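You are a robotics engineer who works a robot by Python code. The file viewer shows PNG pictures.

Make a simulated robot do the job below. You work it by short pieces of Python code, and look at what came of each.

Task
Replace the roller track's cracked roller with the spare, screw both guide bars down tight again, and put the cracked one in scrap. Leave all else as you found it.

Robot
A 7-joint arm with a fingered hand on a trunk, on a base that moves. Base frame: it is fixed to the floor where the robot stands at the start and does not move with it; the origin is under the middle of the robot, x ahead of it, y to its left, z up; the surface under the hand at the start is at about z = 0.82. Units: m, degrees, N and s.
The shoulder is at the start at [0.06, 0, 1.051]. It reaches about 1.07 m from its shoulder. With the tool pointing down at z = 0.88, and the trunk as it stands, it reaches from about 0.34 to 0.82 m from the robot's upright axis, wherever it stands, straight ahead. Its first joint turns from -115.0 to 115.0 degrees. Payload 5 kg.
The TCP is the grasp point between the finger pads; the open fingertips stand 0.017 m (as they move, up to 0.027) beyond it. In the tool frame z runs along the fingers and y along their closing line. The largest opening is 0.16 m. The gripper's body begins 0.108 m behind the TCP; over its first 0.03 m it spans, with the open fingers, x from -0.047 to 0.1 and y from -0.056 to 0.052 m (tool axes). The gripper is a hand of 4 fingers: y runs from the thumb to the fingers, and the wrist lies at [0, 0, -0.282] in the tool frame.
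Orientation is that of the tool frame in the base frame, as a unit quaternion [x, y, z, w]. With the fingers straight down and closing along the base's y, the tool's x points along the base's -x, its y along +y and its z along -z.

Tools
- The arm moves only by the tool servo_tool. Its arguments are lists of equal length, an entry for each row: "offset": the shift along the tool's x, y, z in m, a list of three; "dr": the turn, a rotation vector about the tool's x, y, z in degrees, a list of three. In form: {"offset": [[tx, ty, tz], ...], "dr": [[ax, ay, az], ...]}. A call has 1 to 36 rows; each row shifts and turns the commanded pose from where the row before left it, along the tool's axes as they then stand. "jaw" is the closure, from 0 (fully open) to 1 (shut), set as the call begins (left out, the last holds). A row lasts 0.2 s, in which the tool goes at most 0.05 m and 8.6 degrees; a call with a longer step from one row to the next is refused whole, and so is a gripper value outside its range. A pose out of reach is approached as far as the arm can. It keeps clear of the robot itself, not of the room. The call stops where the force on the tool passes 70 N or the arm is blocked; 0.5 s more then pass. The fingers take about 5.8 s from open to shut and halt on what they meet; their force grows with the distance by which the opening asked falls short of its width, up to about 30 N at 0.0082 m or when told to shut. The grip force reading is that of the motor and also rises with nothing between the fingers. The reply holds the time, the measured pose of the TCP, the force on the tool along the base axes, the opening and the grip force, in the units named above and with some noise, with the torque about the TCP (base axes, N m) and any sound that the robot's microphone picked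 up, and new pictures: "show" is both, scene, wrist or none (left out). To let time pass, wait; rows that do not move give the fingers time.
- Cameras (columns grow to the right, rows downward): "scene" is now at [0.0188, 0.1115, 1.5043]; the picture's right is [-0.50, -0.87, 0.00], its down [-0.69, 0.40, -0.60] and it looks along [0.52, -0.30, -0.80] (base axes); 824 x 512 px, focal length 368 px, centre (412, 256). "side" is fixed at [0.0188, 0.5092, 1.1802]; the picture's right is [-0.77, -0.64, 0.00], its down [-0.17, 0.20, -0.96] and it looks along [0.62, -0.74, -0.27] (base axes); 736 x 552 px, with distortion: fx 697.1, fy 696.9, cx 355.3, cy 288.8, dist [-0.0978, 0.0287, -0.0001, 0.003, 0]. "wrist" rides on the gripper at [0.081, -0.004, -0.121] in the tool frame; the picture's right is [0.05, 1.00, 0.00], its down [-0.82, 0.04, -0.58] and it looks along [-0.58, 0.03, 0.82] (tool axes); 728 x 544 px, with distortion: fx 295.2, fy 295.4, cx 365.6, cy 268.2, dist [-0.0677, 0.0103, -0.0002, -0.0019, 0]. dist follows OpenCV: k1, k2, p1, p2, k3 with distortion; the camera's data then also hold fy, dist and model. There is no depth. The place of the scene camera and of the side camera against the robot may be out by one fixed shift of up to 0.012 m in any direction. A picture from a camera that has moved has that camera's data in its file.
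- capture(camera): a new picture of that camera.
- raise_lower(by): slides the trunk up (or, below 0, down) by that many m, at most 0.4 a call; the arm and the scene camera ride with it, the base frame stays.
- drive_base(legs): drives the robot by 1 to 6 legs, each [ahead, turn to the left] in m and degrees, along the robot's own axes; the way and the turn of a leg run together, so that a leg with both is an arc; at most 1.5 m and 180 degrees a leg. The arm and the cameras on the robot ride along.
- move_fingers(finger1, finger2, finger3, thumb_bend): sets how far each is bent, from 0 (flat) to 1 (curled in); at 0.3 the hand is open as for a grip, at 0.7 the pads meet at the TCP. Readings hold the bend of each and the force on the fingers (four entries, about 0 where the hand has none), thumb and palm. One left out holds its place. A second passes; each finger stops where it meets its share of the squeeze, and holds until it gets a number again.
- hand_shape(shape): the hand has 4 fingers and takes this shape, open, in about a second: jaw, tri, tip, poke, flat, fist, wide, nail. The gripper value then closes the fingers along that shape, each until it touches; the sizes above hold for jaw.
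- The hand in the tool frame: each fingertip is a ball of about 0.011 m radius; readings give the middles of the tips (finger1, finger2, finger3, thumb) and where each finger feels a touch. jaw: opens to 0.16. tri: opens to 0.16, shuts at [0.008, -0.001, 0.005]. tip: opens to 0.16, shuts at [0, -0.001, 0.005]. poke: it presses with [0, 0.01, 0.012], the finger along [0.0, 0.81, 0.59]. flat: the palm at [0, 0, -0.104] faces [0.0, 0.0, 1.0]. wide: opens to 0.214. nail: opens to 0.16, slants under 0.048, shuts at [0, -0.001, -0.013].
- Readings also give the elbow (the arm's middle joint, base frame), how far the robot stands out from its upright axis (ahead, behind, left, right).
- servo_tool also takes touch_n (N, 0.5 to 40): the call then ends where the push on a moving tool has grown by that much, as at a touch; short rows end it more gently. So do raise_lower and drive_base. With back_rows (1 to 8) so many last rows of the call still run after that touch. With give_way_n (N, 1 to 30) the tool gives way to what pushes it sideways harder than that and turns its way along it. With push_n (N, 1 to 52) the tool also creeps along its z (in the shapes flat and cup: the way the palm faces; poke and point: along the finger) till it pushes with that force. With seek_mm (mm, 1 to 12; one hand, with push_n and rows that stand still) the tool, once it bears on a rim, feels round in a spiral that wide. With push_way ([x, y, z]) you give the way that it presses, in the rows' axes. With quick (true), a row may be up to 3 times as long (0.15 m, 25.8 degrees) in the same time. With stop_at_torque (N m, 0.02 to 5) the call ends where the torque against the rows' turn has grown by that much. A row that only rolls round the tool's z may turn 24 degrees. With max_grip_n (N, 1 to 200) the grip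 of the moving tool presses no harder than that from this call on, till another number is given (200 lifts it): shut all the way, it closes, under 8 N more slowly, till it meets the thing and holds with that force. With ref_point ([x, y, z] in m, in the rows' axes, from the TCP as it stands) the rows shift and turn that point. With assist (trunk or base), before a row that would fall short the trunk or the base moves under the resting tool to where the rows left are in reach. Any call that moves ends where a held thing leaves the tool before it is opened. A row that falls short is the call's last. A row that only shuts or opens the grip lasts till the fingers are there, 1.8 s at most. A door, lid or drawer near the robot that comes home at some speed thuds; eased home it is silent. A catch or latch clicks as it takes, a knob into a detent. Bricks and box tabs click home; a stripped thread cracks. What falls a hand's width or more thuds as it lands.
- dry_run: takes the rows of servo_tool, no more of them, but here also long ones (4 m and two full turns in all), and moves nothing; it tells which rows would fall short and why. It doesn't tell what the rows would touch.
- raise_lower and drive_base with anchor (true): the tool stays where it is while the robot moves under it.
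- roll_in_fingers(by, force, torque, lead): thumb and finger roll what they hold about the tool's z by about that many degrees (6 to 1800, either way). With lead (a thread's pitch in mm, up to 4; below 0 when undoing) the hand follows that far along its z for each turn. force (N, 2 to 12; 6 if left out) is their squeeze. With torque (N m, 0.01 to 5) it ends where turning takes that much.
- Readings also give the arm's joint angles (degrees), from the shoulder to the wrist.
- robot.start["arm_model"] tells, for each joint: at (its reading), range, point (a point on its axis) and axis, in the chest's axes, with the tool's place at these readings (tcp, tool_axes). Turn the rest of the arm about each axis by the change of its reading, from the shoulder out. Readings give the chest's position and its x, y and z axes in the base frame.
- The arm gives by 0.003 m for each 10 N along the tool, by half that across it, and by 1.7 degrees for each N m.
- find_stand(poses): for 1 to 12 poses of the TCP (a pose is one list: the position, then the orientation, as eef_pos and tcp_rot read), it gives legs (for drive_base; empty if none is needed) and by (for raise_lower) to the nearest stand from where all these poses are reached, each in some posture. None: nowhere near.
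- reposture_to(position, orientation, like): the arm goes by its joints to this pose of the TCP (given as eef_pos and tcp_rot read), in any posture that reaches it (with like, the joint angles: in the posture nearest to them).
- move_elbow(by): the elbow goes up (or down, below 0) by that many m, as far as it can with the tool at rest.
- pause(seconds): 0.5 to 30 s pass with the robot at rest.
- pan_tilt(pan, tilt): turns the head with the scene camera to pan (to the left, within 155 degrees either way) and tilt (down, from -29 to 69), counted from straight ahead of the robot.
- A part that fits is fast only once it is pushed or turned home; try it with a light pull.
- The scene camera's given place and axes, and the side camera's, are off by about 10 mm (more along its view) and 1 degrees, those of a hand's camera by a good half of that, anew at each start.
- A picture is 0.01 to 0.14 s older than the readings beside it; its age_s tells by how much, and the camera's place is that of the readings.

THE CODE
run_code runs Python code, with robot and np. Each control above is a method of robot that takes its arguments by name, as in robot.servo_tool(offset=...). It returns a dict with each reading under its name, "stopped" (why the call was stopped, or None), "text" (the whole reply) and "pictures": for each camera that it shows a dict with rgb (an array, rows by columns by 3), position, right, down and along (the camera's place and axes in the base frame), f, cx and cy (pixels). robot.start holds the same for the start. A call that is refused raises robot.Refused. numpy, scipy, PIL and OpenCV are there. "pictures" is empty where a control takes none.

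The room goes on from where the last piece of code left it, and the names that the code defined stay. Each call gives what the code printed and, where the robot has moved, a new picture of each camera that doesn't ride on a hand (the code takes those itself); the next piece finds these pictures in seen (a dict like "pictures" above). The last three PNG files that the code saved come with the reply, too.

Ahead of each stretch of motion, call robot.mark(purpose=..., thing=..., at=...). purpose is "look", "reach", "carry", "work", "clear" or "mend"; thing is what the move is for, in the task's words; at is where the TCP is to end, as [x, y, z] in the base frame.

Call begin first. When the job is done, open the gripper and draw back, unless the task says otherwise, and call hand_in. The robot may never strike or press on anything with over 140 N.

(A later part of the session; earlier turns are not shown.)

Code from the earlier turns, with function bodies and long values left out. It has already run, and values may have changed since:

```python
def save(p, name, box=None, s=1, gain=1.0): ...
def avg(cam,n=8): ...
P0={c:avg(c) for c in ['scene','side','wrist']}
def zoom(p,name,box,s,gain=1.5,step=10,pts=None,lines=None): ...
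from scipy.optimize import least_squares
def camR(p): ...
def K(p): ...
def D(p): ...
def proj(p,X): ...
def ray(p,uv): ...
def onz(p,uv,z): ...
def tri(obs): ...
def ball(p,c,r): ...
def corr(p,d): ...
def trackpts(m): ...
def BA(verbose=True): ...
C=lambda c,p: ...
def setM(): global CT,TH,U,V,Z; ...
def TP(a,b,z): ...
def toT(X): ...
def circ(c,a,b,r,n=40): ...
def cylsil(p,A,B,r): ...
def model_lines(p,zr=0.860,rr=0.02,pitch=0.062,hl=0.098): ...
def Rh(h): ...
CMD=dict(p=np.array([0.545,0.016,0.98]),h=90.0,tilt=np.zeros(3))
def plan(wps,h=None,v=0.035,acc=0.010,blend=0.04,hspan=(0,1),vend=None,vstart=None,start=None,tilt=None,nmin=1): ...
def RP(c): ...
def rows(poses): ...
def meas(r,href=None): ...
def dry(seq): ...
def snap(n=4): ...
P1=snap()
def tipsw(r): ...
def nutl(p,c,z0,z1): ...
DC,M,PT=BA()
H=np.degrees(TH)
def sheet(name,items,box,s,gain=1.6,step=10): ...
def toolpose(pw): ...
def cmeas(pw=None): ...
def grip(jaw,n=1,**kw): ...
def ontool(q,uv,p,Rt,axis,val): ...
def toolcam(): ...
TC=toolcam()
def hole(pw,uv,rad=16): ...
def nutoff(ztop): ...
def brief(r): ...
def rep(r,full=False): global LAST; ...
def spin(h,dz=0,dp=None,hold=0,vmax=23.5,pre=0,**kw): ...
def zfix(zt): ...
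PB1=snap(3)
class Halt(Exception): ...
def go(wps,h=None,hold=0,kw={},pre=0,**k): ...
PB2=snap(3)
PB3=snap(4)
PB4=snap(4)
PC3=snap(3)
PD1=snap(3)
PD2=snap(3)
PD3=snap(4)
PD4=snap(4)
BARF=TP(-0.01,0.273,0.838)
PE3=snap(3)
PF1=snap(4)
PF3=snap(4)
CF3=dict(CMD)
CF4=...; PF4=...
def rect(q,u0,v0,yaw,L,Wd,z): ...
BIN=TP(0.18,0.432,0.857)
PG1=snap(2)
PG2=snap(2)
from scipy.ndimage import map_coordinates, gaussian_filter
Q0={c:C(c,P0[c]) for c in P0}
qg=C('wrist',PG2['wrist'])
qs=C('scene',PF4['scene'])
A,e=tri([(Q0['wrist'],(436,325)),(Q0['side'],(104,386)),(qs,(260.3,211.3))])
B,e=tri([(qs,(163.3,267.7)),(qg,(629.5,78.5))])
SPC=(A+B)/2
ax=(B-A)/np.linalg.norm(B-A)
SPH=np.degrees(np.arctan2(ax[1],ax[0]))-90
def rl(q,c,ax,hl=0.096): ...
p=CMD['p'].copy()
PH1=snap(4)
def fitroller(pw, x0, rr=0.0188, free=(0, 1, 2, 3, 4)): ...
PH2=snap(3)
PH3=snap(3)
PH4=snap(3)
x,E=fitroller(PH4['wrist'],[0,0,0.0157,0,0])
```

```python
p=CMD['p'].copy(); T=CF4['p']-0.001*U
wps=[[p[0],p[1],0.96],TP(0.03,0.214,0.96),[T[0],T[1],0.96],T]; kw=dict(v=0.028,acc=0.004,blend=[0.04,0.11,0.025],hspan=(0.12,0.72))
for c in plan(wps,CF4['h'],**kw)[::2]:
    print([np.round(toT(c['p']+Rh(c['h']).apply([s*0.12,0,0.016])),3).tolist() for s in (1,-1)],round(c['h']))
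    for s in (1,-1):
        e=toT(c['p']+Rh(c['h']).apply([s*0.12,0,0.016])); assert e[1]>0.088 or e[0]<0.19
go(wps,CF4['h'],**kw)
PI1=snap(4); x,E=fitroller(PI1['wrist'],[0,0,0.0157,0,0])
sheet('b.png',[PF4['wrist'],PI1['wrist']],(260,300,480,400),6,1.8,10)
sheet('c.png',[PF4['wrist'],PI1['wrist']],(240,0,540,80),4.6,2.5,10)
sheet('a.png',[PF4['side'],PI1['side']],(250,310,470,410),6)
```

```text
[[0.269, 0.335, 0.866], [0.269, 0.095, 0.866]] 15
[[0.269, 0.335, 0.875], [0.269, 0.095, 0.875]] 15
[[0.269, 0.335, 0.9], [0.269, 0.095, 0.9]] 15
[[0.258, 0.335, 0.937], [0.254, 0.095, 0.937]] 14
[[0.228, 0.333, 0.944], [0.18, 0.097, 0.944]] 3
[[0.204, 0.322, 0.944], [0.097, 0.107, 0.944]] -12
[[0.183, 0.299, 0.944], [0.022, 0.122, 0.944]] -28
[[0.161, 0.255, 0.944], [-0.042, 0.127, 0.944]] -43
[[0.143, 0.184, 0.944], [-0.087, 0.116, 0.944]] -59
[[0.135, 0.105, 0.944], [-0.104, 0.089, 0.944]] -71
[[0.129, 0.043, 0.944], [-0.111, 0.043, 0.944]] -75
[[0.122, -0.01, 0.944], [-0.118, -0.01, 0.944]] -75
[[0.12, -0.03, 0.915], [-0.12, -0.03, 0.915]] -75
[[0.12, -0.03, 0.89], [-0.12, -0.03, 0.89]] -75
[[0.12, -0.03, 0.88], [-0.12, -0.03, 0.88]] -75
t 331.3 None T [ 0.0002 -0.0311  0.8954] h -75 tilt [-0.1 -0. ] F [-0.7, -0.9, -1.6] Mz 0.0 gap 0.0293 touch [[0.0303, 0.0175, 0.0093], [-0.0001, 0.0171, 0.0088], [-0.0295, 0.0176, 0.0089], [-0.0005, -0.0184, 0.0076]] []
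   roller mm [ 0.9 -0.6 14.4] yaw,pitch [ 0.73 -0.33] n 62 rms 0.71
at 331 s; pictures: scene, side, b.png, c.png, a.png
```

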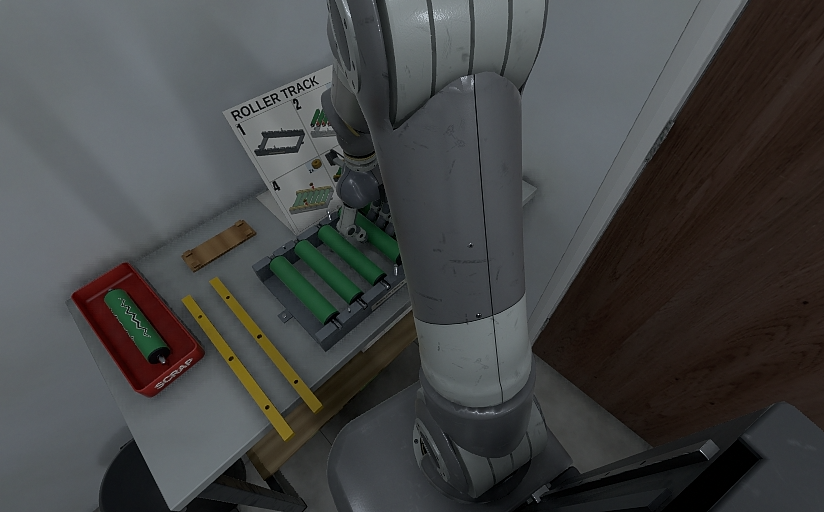

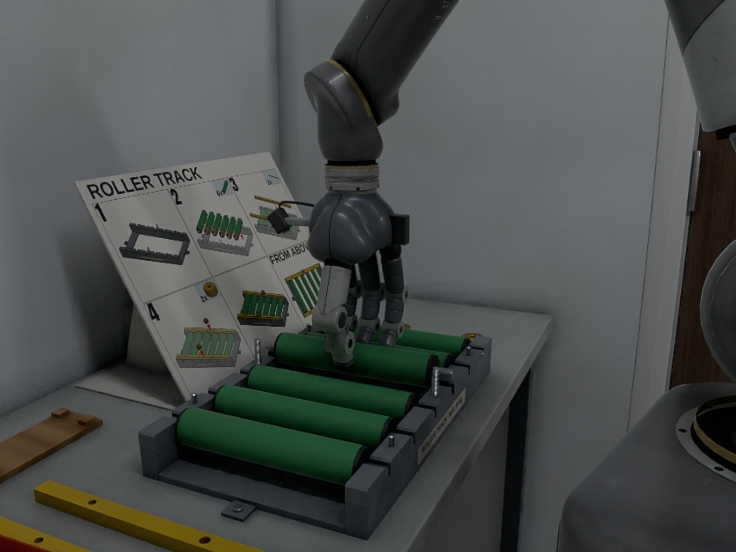

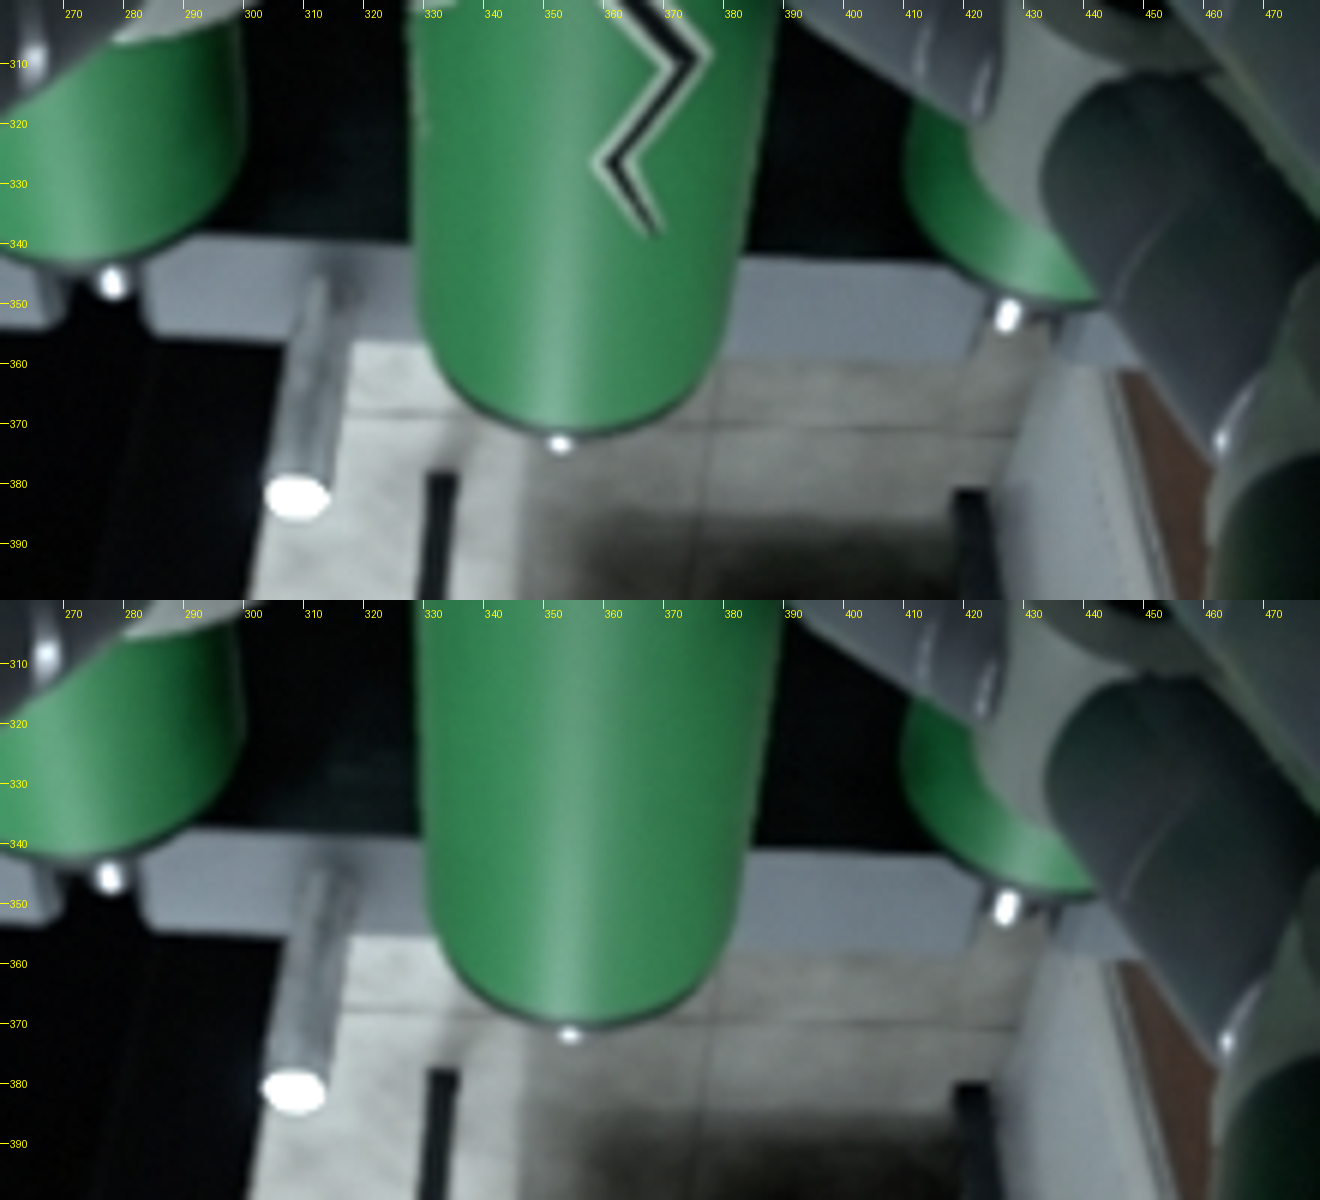

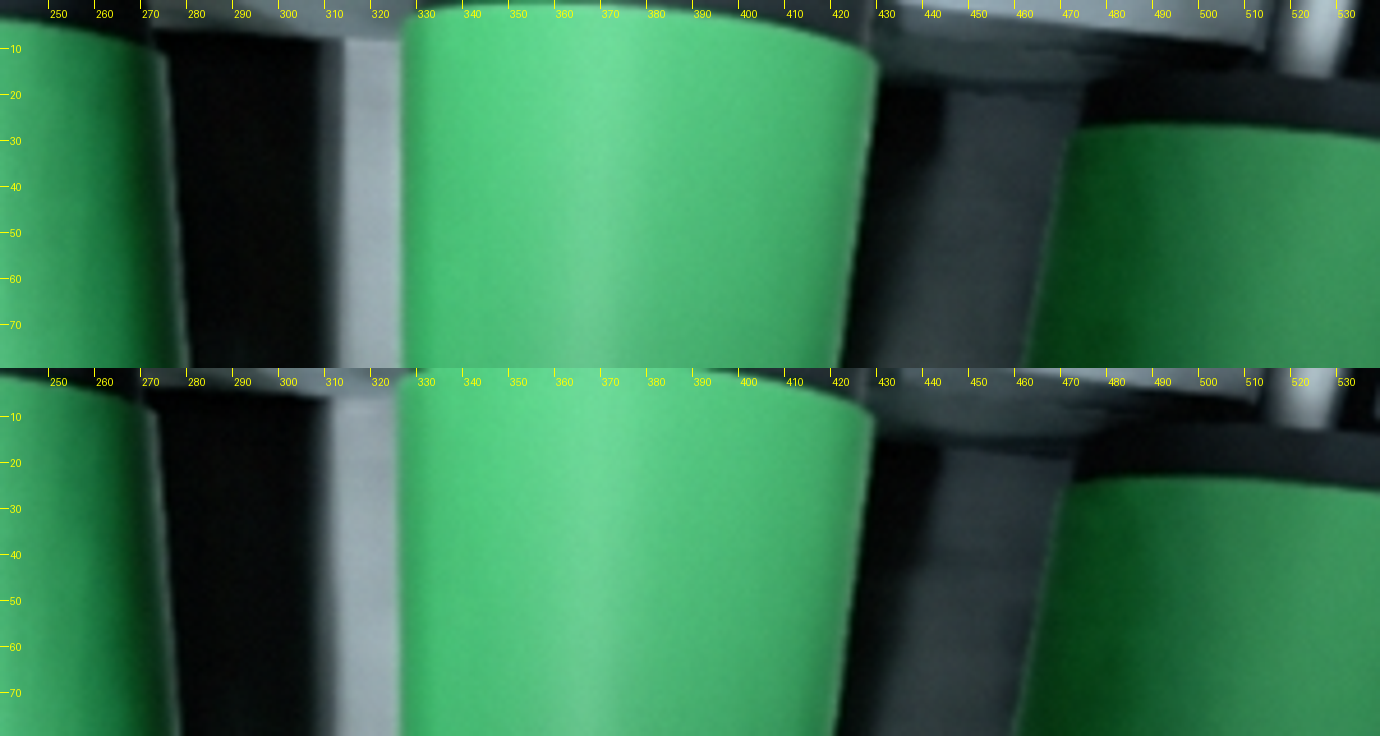

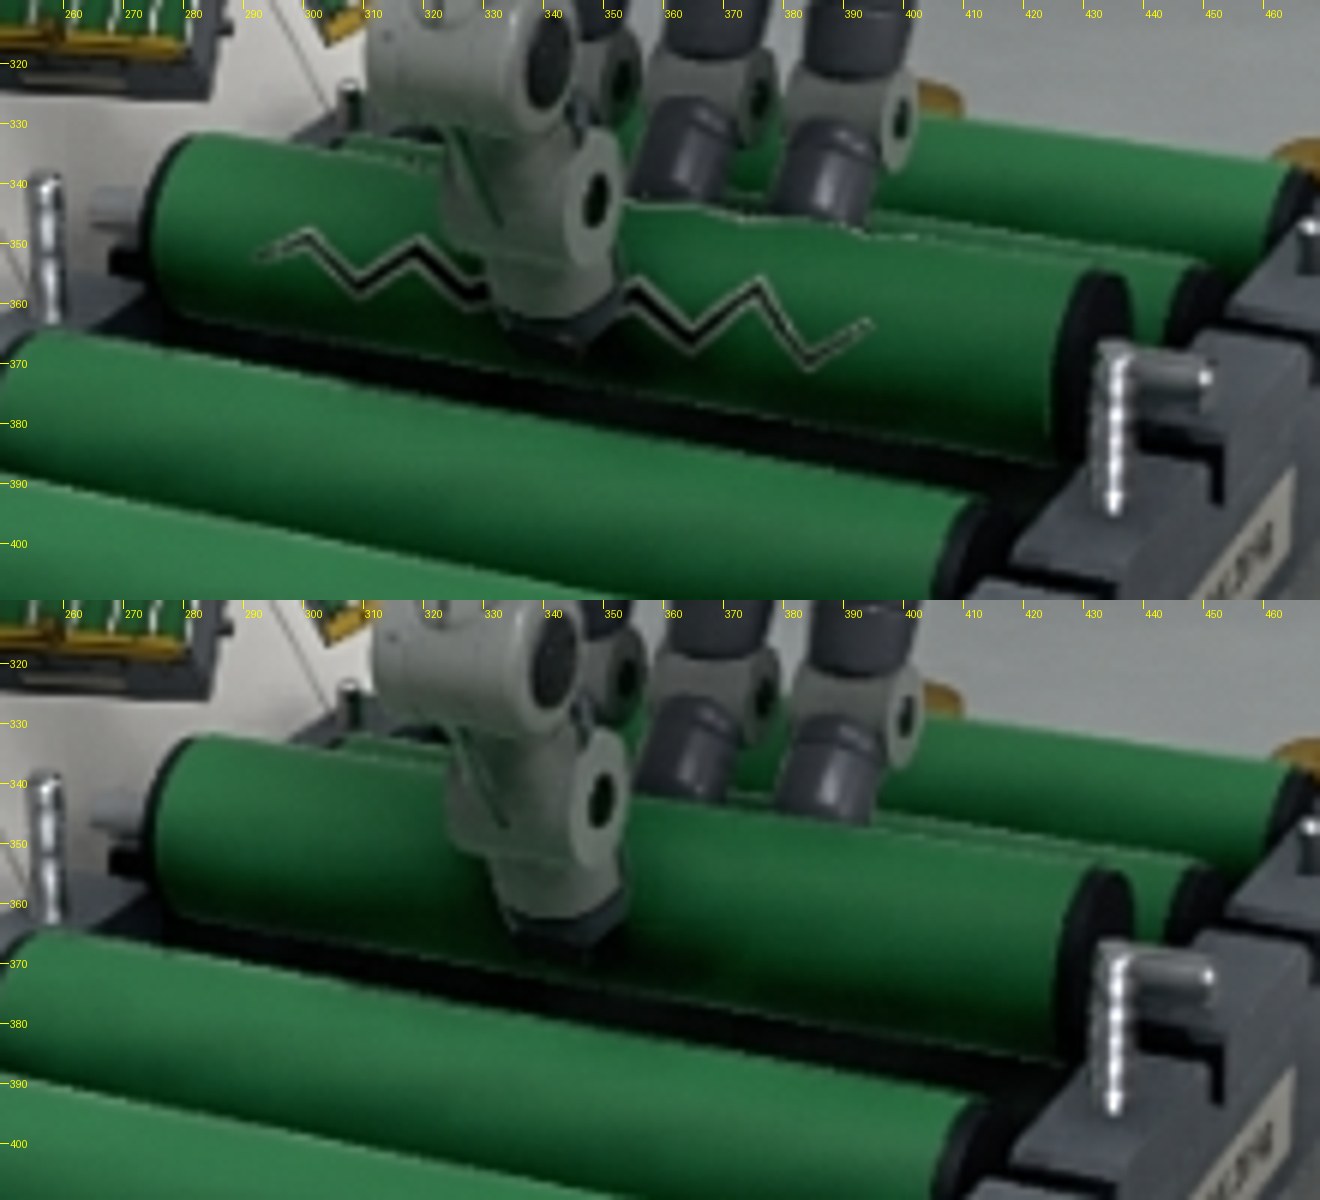

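```python
go([CMD['p']+0.0007*V-0.005*Z,CMD['p']+0.0007*V-0.025*Z],CMD['h']-0.35,hspan=(0,0.2),blend=0.002,v=0.002,acc=0.002,vend=(0.008,0.0012),touch_n=4,ok=True)
PI2=snap(4)
sheet('a.png',[PF3['side'],PI2['side']],(250,310,470,410),6)
sheet('b.png',[PF3['wrist'],PI2['wrist']],(240,300,480,400),5.5,1.8,10)
```

```text
t 334.8 stopped in row 15: the force on the tool changed by as much as was asked; the commanded pose now lies on the row's line, as far along as the tool got T [ 0.0002 -0.0301  0.8754] h -75 tilt [-0.1 -0. ] F [-0.3, 0.4, -2.4] Mz 0.0 gap 0.0293 touch [[0.0294, 0.0164, 0.0096], [-0.0002, 0.0173, 0.0099], [-0.0299, 0.017, 0.0087], [0.0, -0.018, 0.008]] []
at 335 s; pictures: scene, side, a.png, b.png
```

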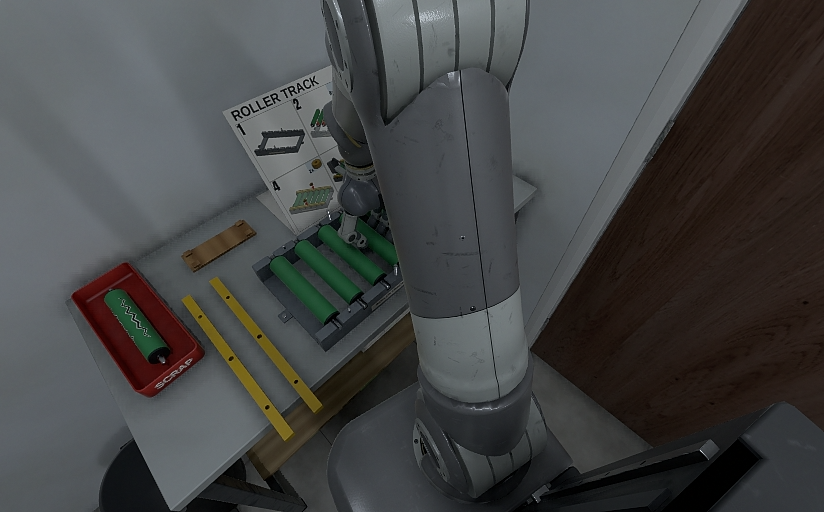

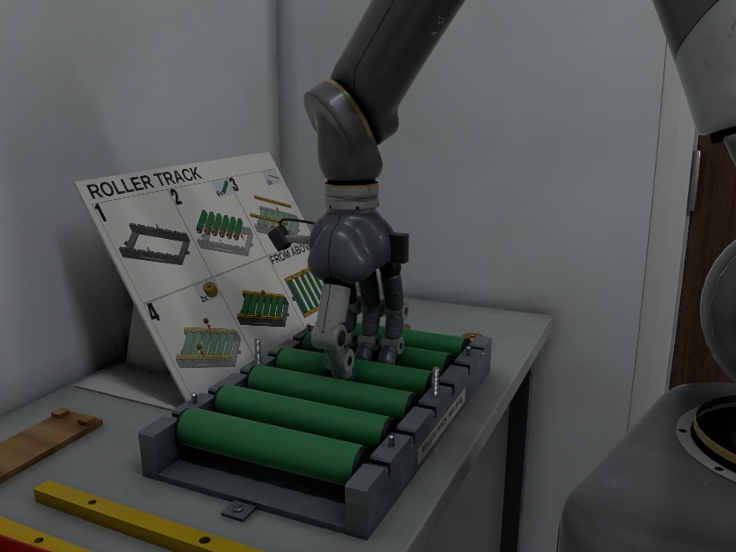

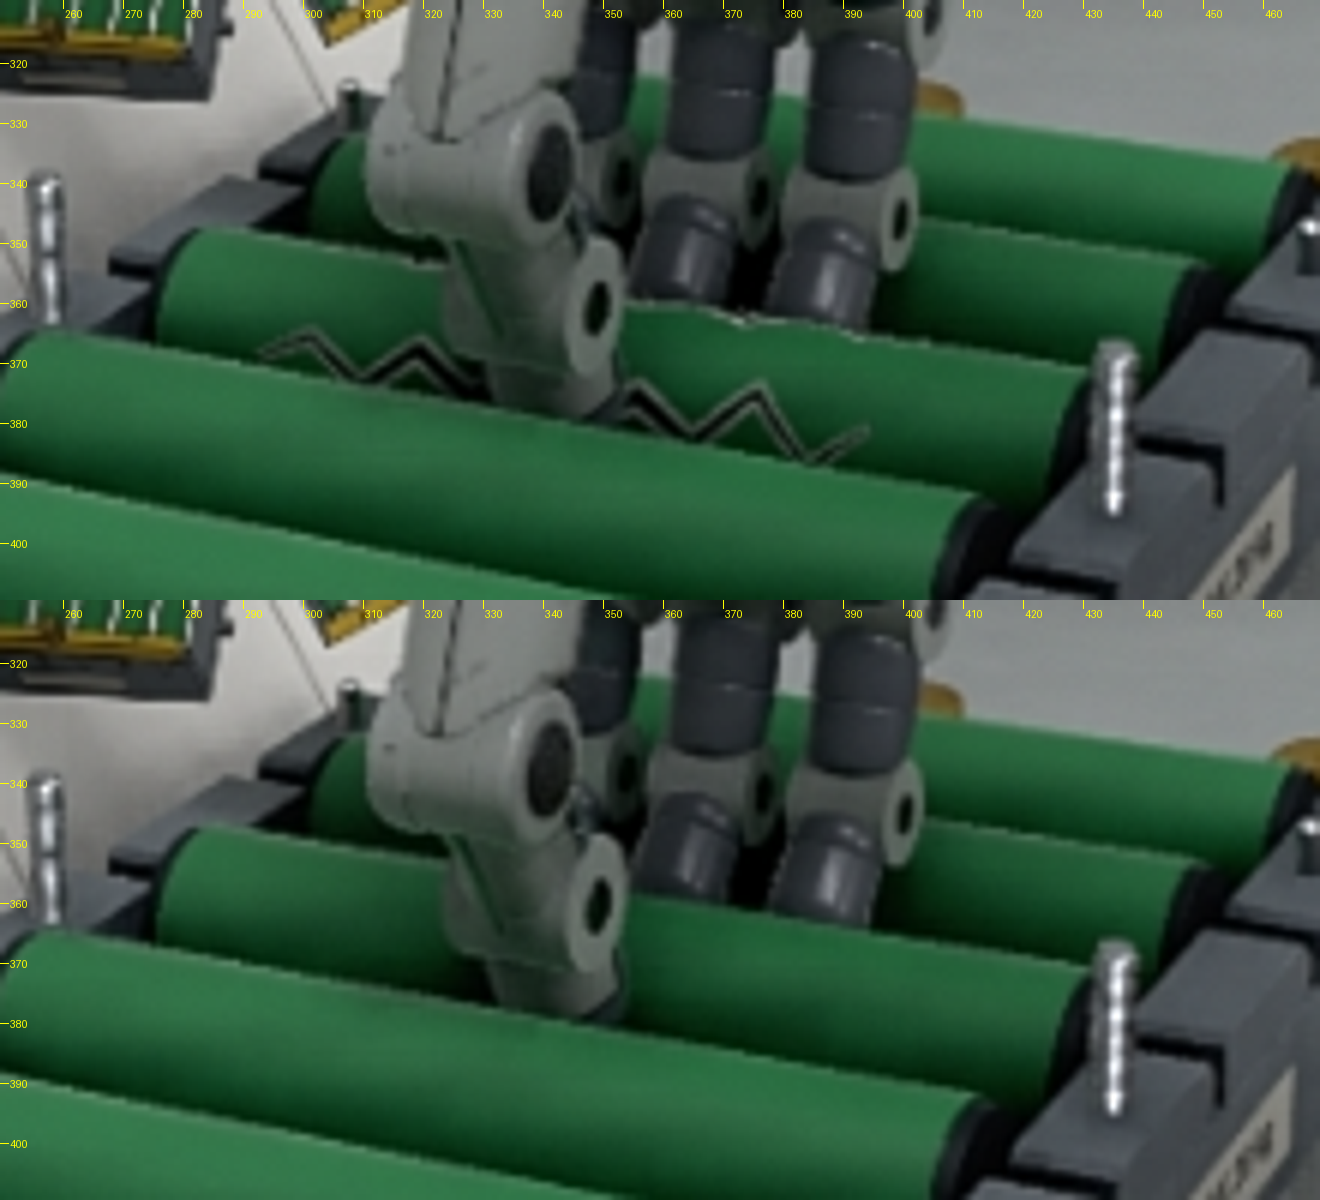

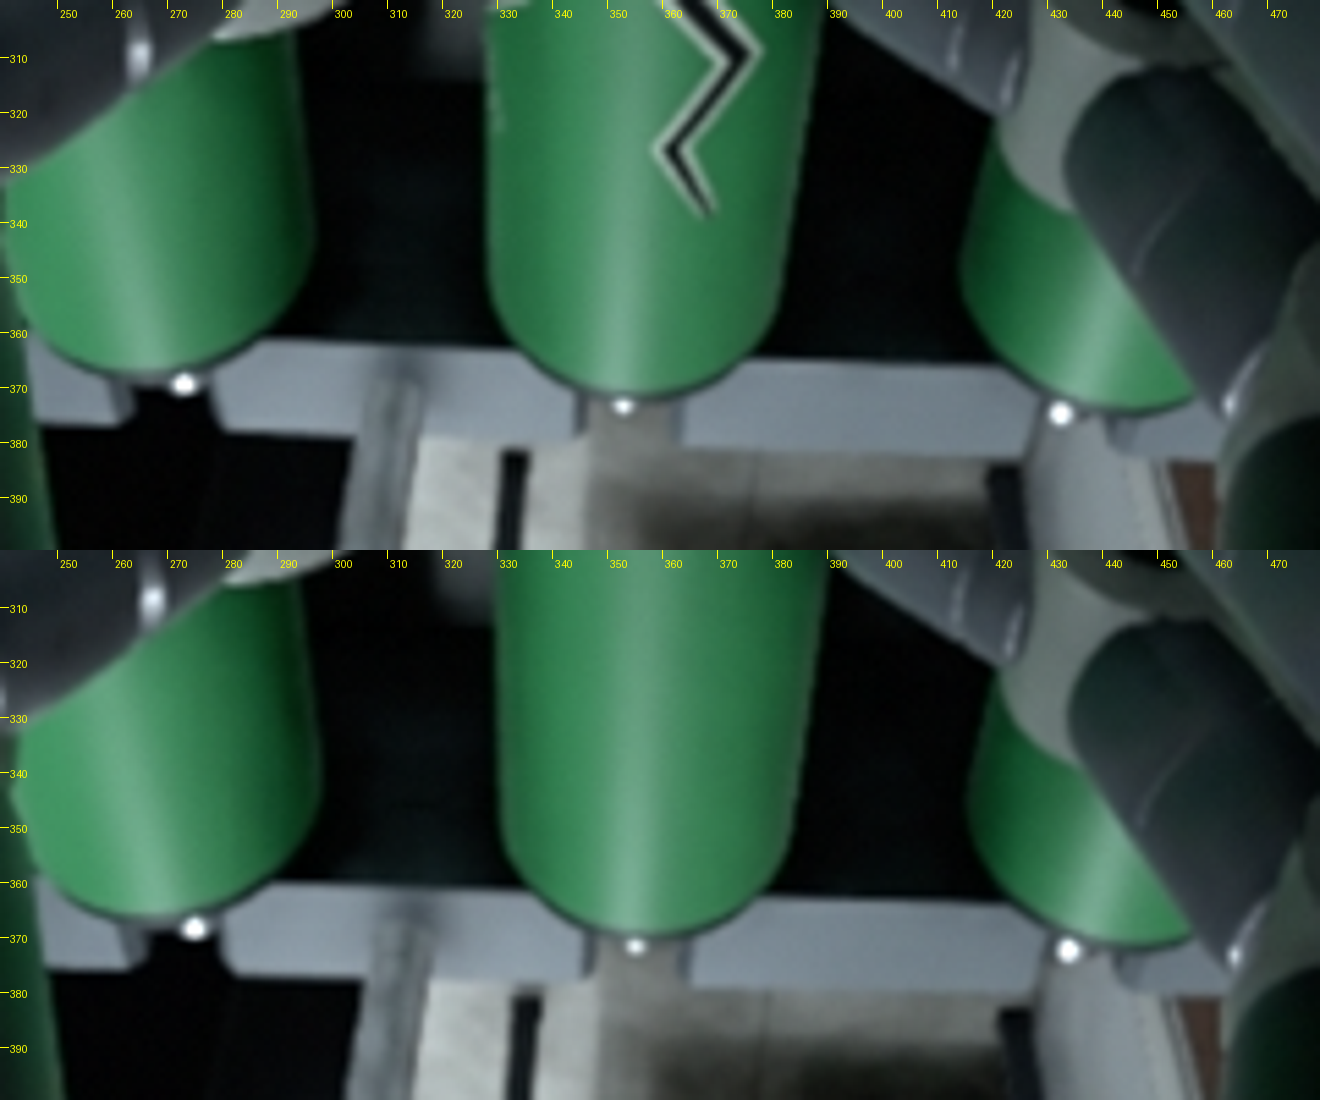

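```python
robot.mark(purpose='clear',thing='spare roller',at=(CMD['p']+0.06*Z).tolist())
grip(0.775)
robot.mark(purpose='reach',thing='far guide bar',at=BARF.tolist())
p=CMD['p'].copy()
go([[p[0],p[1],0.94],[BARF[0],BARF[1],0.94],BARF+0.02*Z],H-90,v=0.03,acc=0.006,blend=[0.03,0.03],jaw=0.775)
PJ1=snap(4)
def barfit(pw,zt):
    u1,A1=hole(pw,proj(TC,[0,0,zt])[0],rad=13); u2,A2=hole(pw,proj(TC,[-0.124,0,zt])[0],rad=7)
    a=onz(TC,u1,zt); b=onz(TC,u2,zt); yaw=np.degrees(np.arctan2(*(a-b)[[1,0]]))
    print('   px',np.round(u1,1),np.round(u2,1),'centre mm',np.round(a*1000,1),'dist %.1f'%(1000*np.linalg.norm(a-b)),'yaw %.2f'%yaw); return a,yaw,u1,u2
barfit(PD3['wrist'],0.003);barfit(PD4['wrist'],0.003);barfit(PE3['wrist'],0.0058)
a,yaw,u1,u2=barfit(PJ1['wrist'],LAST['eef_pos'][2]-0.8324)
zoom(PJ1['wrist'],'a.png',(180,140,560,440),3.5,1.5,20,pts=[u1,u2])
sheet('b.png',[P1['side'],PJ1['side']],(250,310,500,440),5)
```

```text
t 335.6 None T [ 0.0004 -0.03    0.8753] h -75 tilt [-0.1 -0. ] F [-0.3, -0.04, 0.3] Mz 0.0 gap 0.0347 touch [] []
t 339.8 None T [-0.0101  0.2727  0.8585] h -75 tilt [-0.   0.1] F [0.2, -0.2, -0.2] Mz -0.02 gap 0.0357 touch [] []
   px [364.5 250.5] [354.4 387.5] centre mm [-2.7  0.3  3. ] dist 120.8 yaw 0.28
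   px [363.4 245.2] [353.7 388.1] centre mm [ 0.4 -0.4  3. ] dist 124.8 yaw 0.21
   px [362.9 241. ] [352.5 383.3] centre mm [ 1.1 -0.7  5.8] dist 123.6 yaw 0.53
   px [362.  223.1] [353.4 361.9] centre mm [ 0.7 -1.2 26.1] dist 124.3 yaw 0.24
at 340 s; pictures: scene, side, a.png, b.png
```

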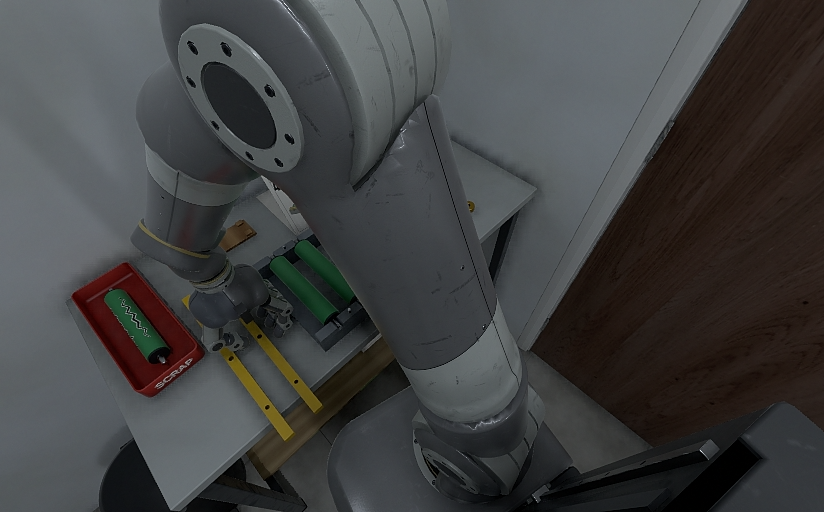

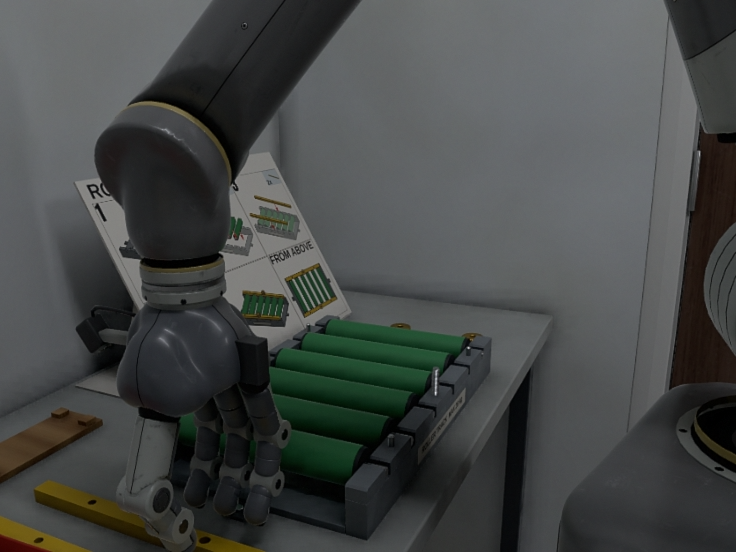

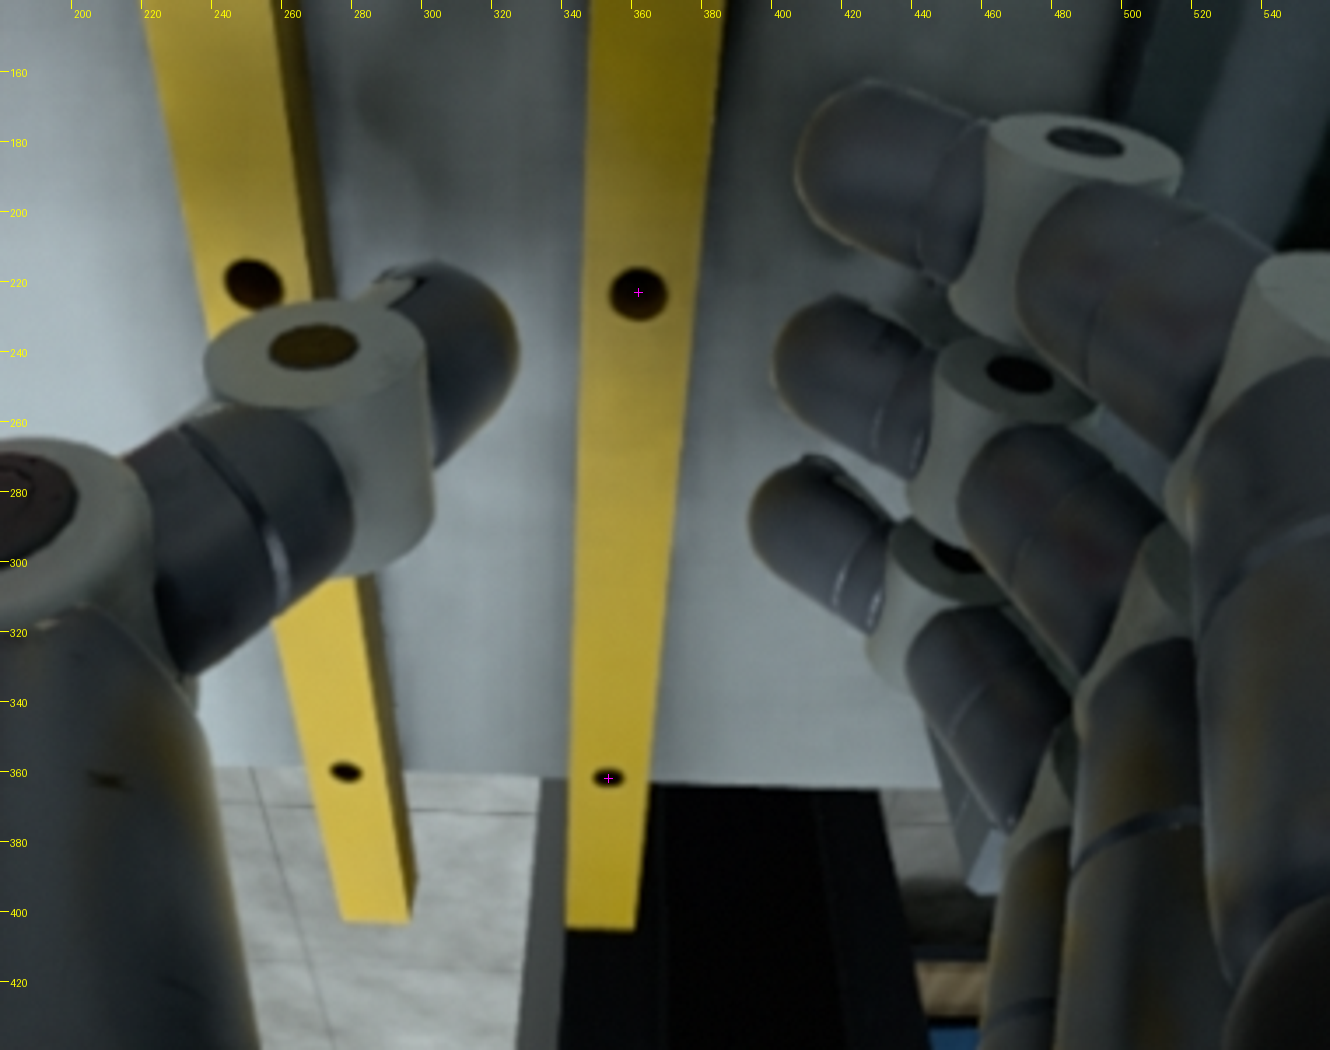

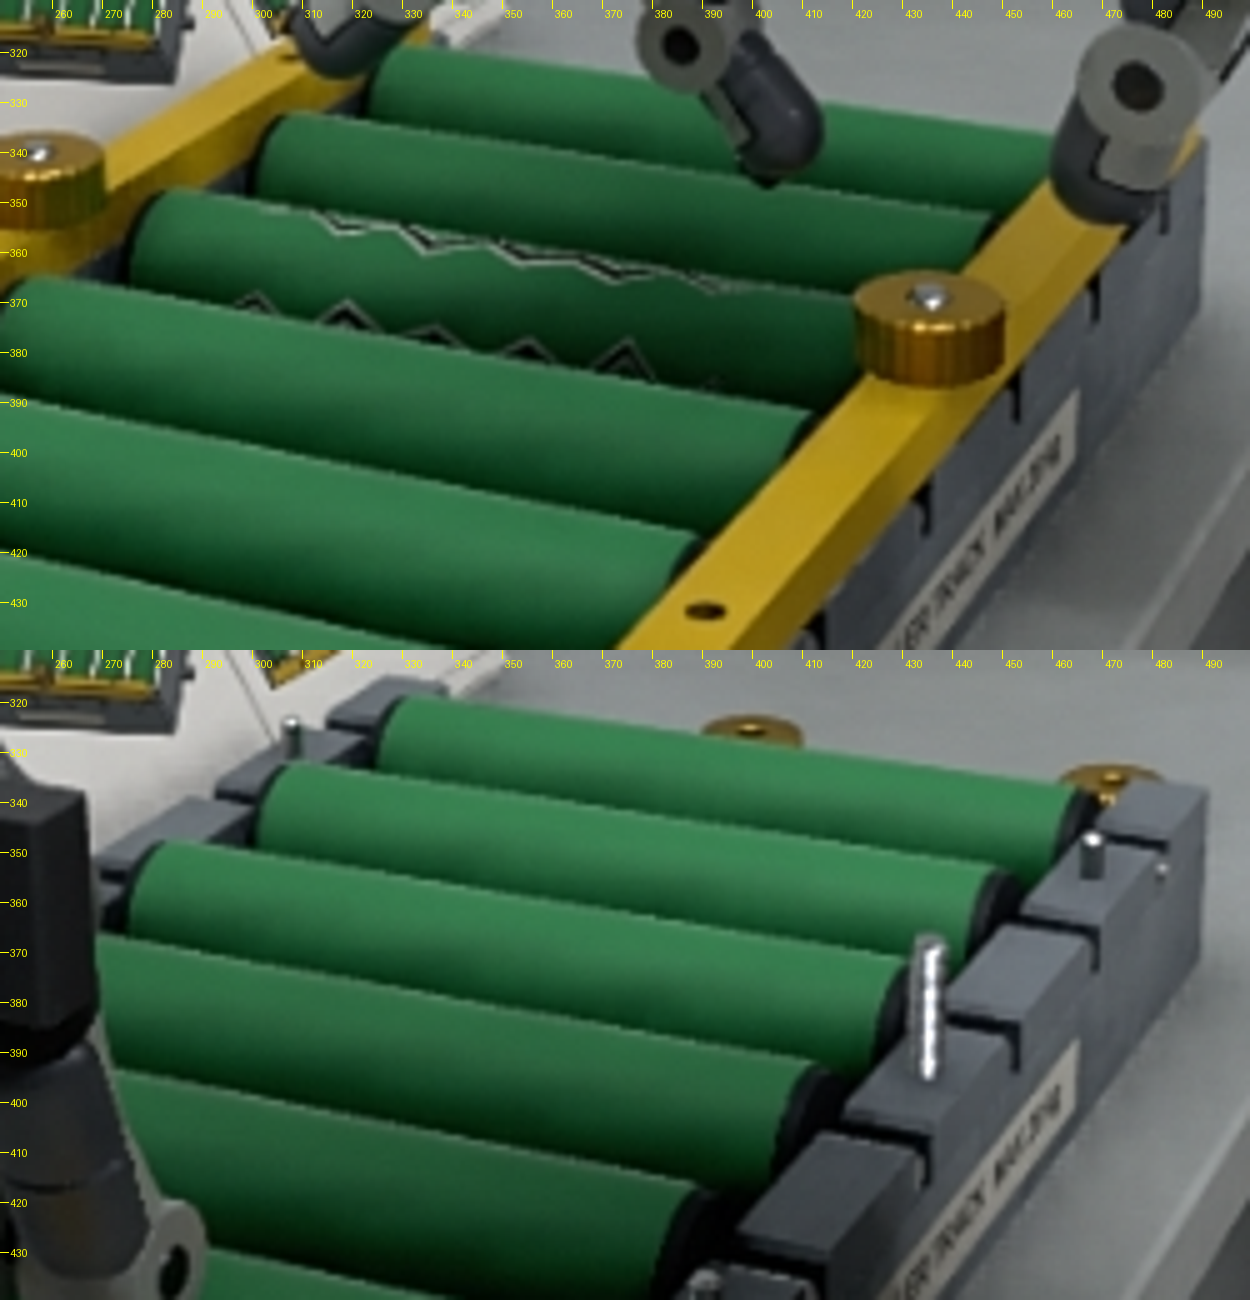

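```python
d=Rh(CMD['h']).apply([a[0],a[1]+0.0004,0])
go([CMD['p']+d-0.024*Z],v=0.004,acc=0.003,vend=(0.008,0.0012),touch_n=3,ok=True)
assert LAST['eef_pos'][2]<0.840
grip(0.96,max_grip_n=25); print(LAST['finger forces'],LAST['fingertips'])
PJ2=snap(2); barfit(PJ2['wrist'],0.0055)
assert 0.012<LAST['finger_gap']<0.019 and LAST['grasp_force']>12
robot.mark(purpose='carry',thing='far guide bar',at=TP(M[4],0,0.887).tolist())
go([CMD['p']+0.025*Z],v=0.006,acc=0.002)
PJ3=snap(3); barfit(PJ3['wrist'],0.0055)
sheet('b.png',[PJ2['wrist'],PJ3['wrist']],(280,160,460,450),3.5)
```

```text
t 342.4 stopped in row 10: the force on the tool changed by as much as was asked; the commanded pose now lies on the row's line, as far along as the tool got T [-0.0098  0.2731  0.8384] h -75 tilt [-0.   0.1] F [-0.1, -1.0, 1.2] Mz 0.02 gap 0.0358 touch [[0.0009, -0.0346, 0.0192]] []
t 343.4 None T [-0.0099  0.2724  0.8383] h -75 tilt [-0.   0.2] F [-0.31, 0.37, 0.87] Mz 0.03 gap 0.0173 touch [[0.0305, 0.0093, 0.0055], [0.0003, 0.0085, 0.0052], [-0.0303, 0.0086, 0.0049], [-0.0003, -0.0096, 0.0028]] []
[6.6, 6.7, 6.7, 0.0, 20.0, 0.0] [[0.029, 0.018, 0.0058], [0.0004, 0.0178, 0.0046], [-0.0303, 0.016, 0.0057], [-0.0003, -0.0182, 0.0021]]
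   px [365.3 242. ] [354.5 384. ] centre mm [0.8 0.5 5.5] dist 123.6 yaw 0.37
t 345.1 None T [-0.0086  0.2735  0.8632] h -75 tilt [-0.   0.1] F [0.7, -0.3, -1.6] Mz -0.01 gap 0.0166 touch [[0.0302, 0.0092, 0.0051], [-0.0002, 0.0092, 0.0051], [-0.03, 0.009, 0.0036], [0.0006, -0.0094, 0.003]] []
   px [365. 242.] [355.  384.4] centre mm [0.8 0.4 5.5] dist 124.1 yaw 0.16
at 345 s; pictures: scene, side, b.png
```

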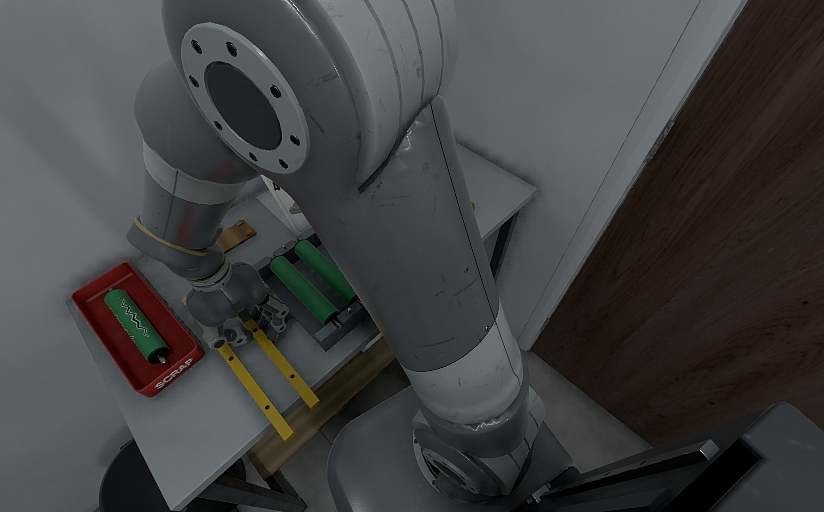

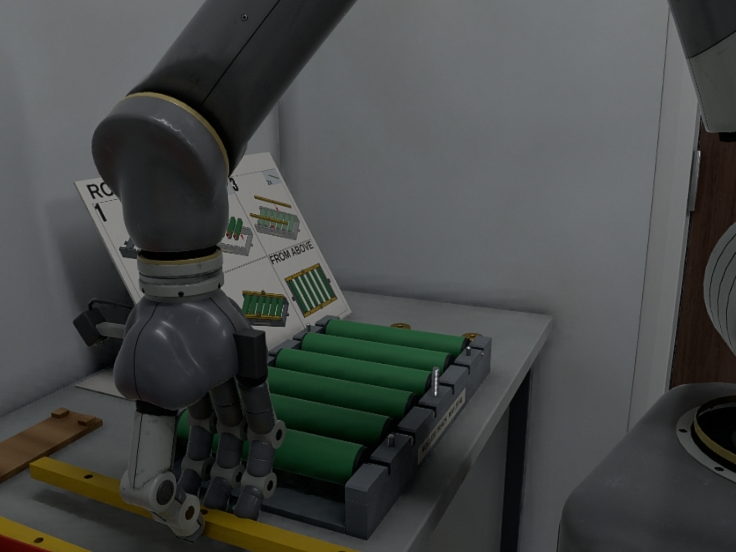

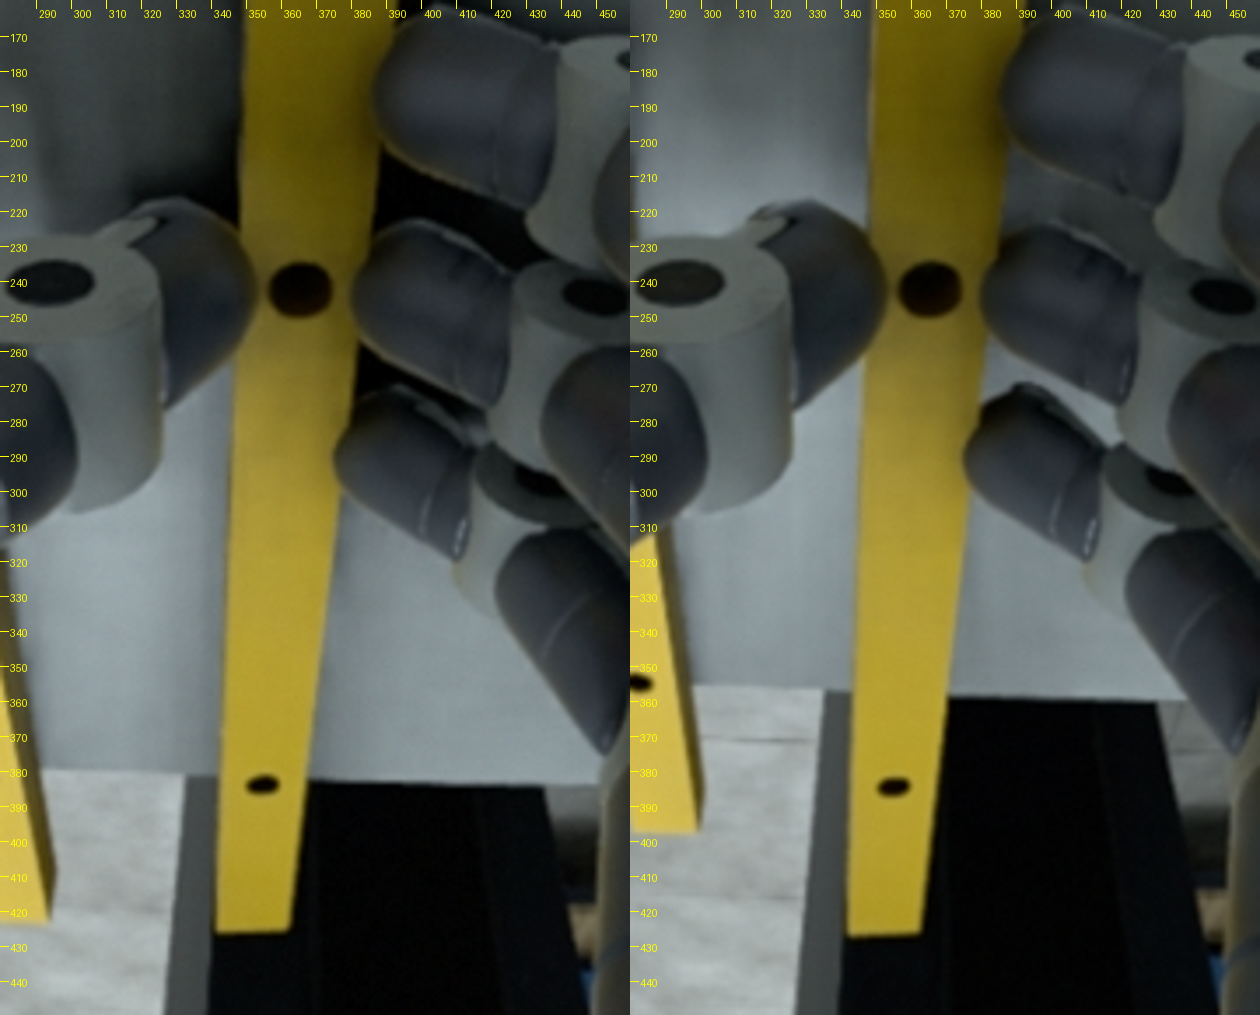

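```python
def endslope(pw,zt,pr=True):
    a=pw['rgb'].astype(float); y=a[...,0]-a[...,2]; u0,v0=proj(TC,[-0.19,0,zt])[0]; X=[]
    row=y[int(v0)-8,int(u0)-20:int(u0)+21]; uc=int(u0)-20+np.mean(np.where(row>0.5*row.max())[0])
    lum=a[...,0]
    for u in range(int(round(uc))-6,int(round(uc))+7):
        col=y[int(v0)-8:int(v0)+9,u]; hi=col[:3].mean(); lo=col[-3:].mean(); k=np.where(col<(hi+lo)/2)[0][0]
        v=int(v0)-8+k-1+(col[k-1]-(hi+lo)/2)/(col[k-1]-col[k]); d=ray(TC,(u,v)); X.append(TC['position']+d*(-0.19-TC['position'][0])/d[0])
    X=np.array(X); s=np.polyfit(X[:,1],X[:,2],1); return np.degrees(np.arctan(s[0])),X[:,2].mean()
for n,P,zt in [('B1',PB1,.0317),('B2',PB2,.002),('B3',PB3,.001),('B4',PB4,.001),('C3',PC3,.006),('D1',PD1,.033),('D2',PD2,.003),('D3',PD3,.003),('D4',PD4,.003),('E3',PE3,.006),('J1',PJ1,.026),('J2',PJ2,.0055),('J3',PJ3,.0055),('now',{'wrist':avg('wrist',10)},.0055)]:
    print(n,np.round(endslope(P['wrist'],zt),4))
sheet('a.png',[PE3['wrist'],PJ3['wrist']],(330,370,376,436),13)
sheet('b.png',[PJ1['side'],PJ3['side']],(20,450,80,510),11)
```

```text
B1 [-0.5678  0.0297]
B2 [-0.5784  0.0034]
B3 [2.4692 0.0024]
B4 [2.3016 0.0023]
C3 [-1.6222  0.0074]
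D1 [-2.8448  0.0352]
D2 [1.2971 0.0044]
D3 [1.3066 0.0036]
D4 [2.7542 0.0027]
E3 [-0.3108  0.0062]
J1 [-0.5033  0.0261]
J2 [3.0502 0.0061]
J3 [3.0011 0.0054]
now [2.9838 0.0054]
at 345 s; pictures: a.png, b.png
```

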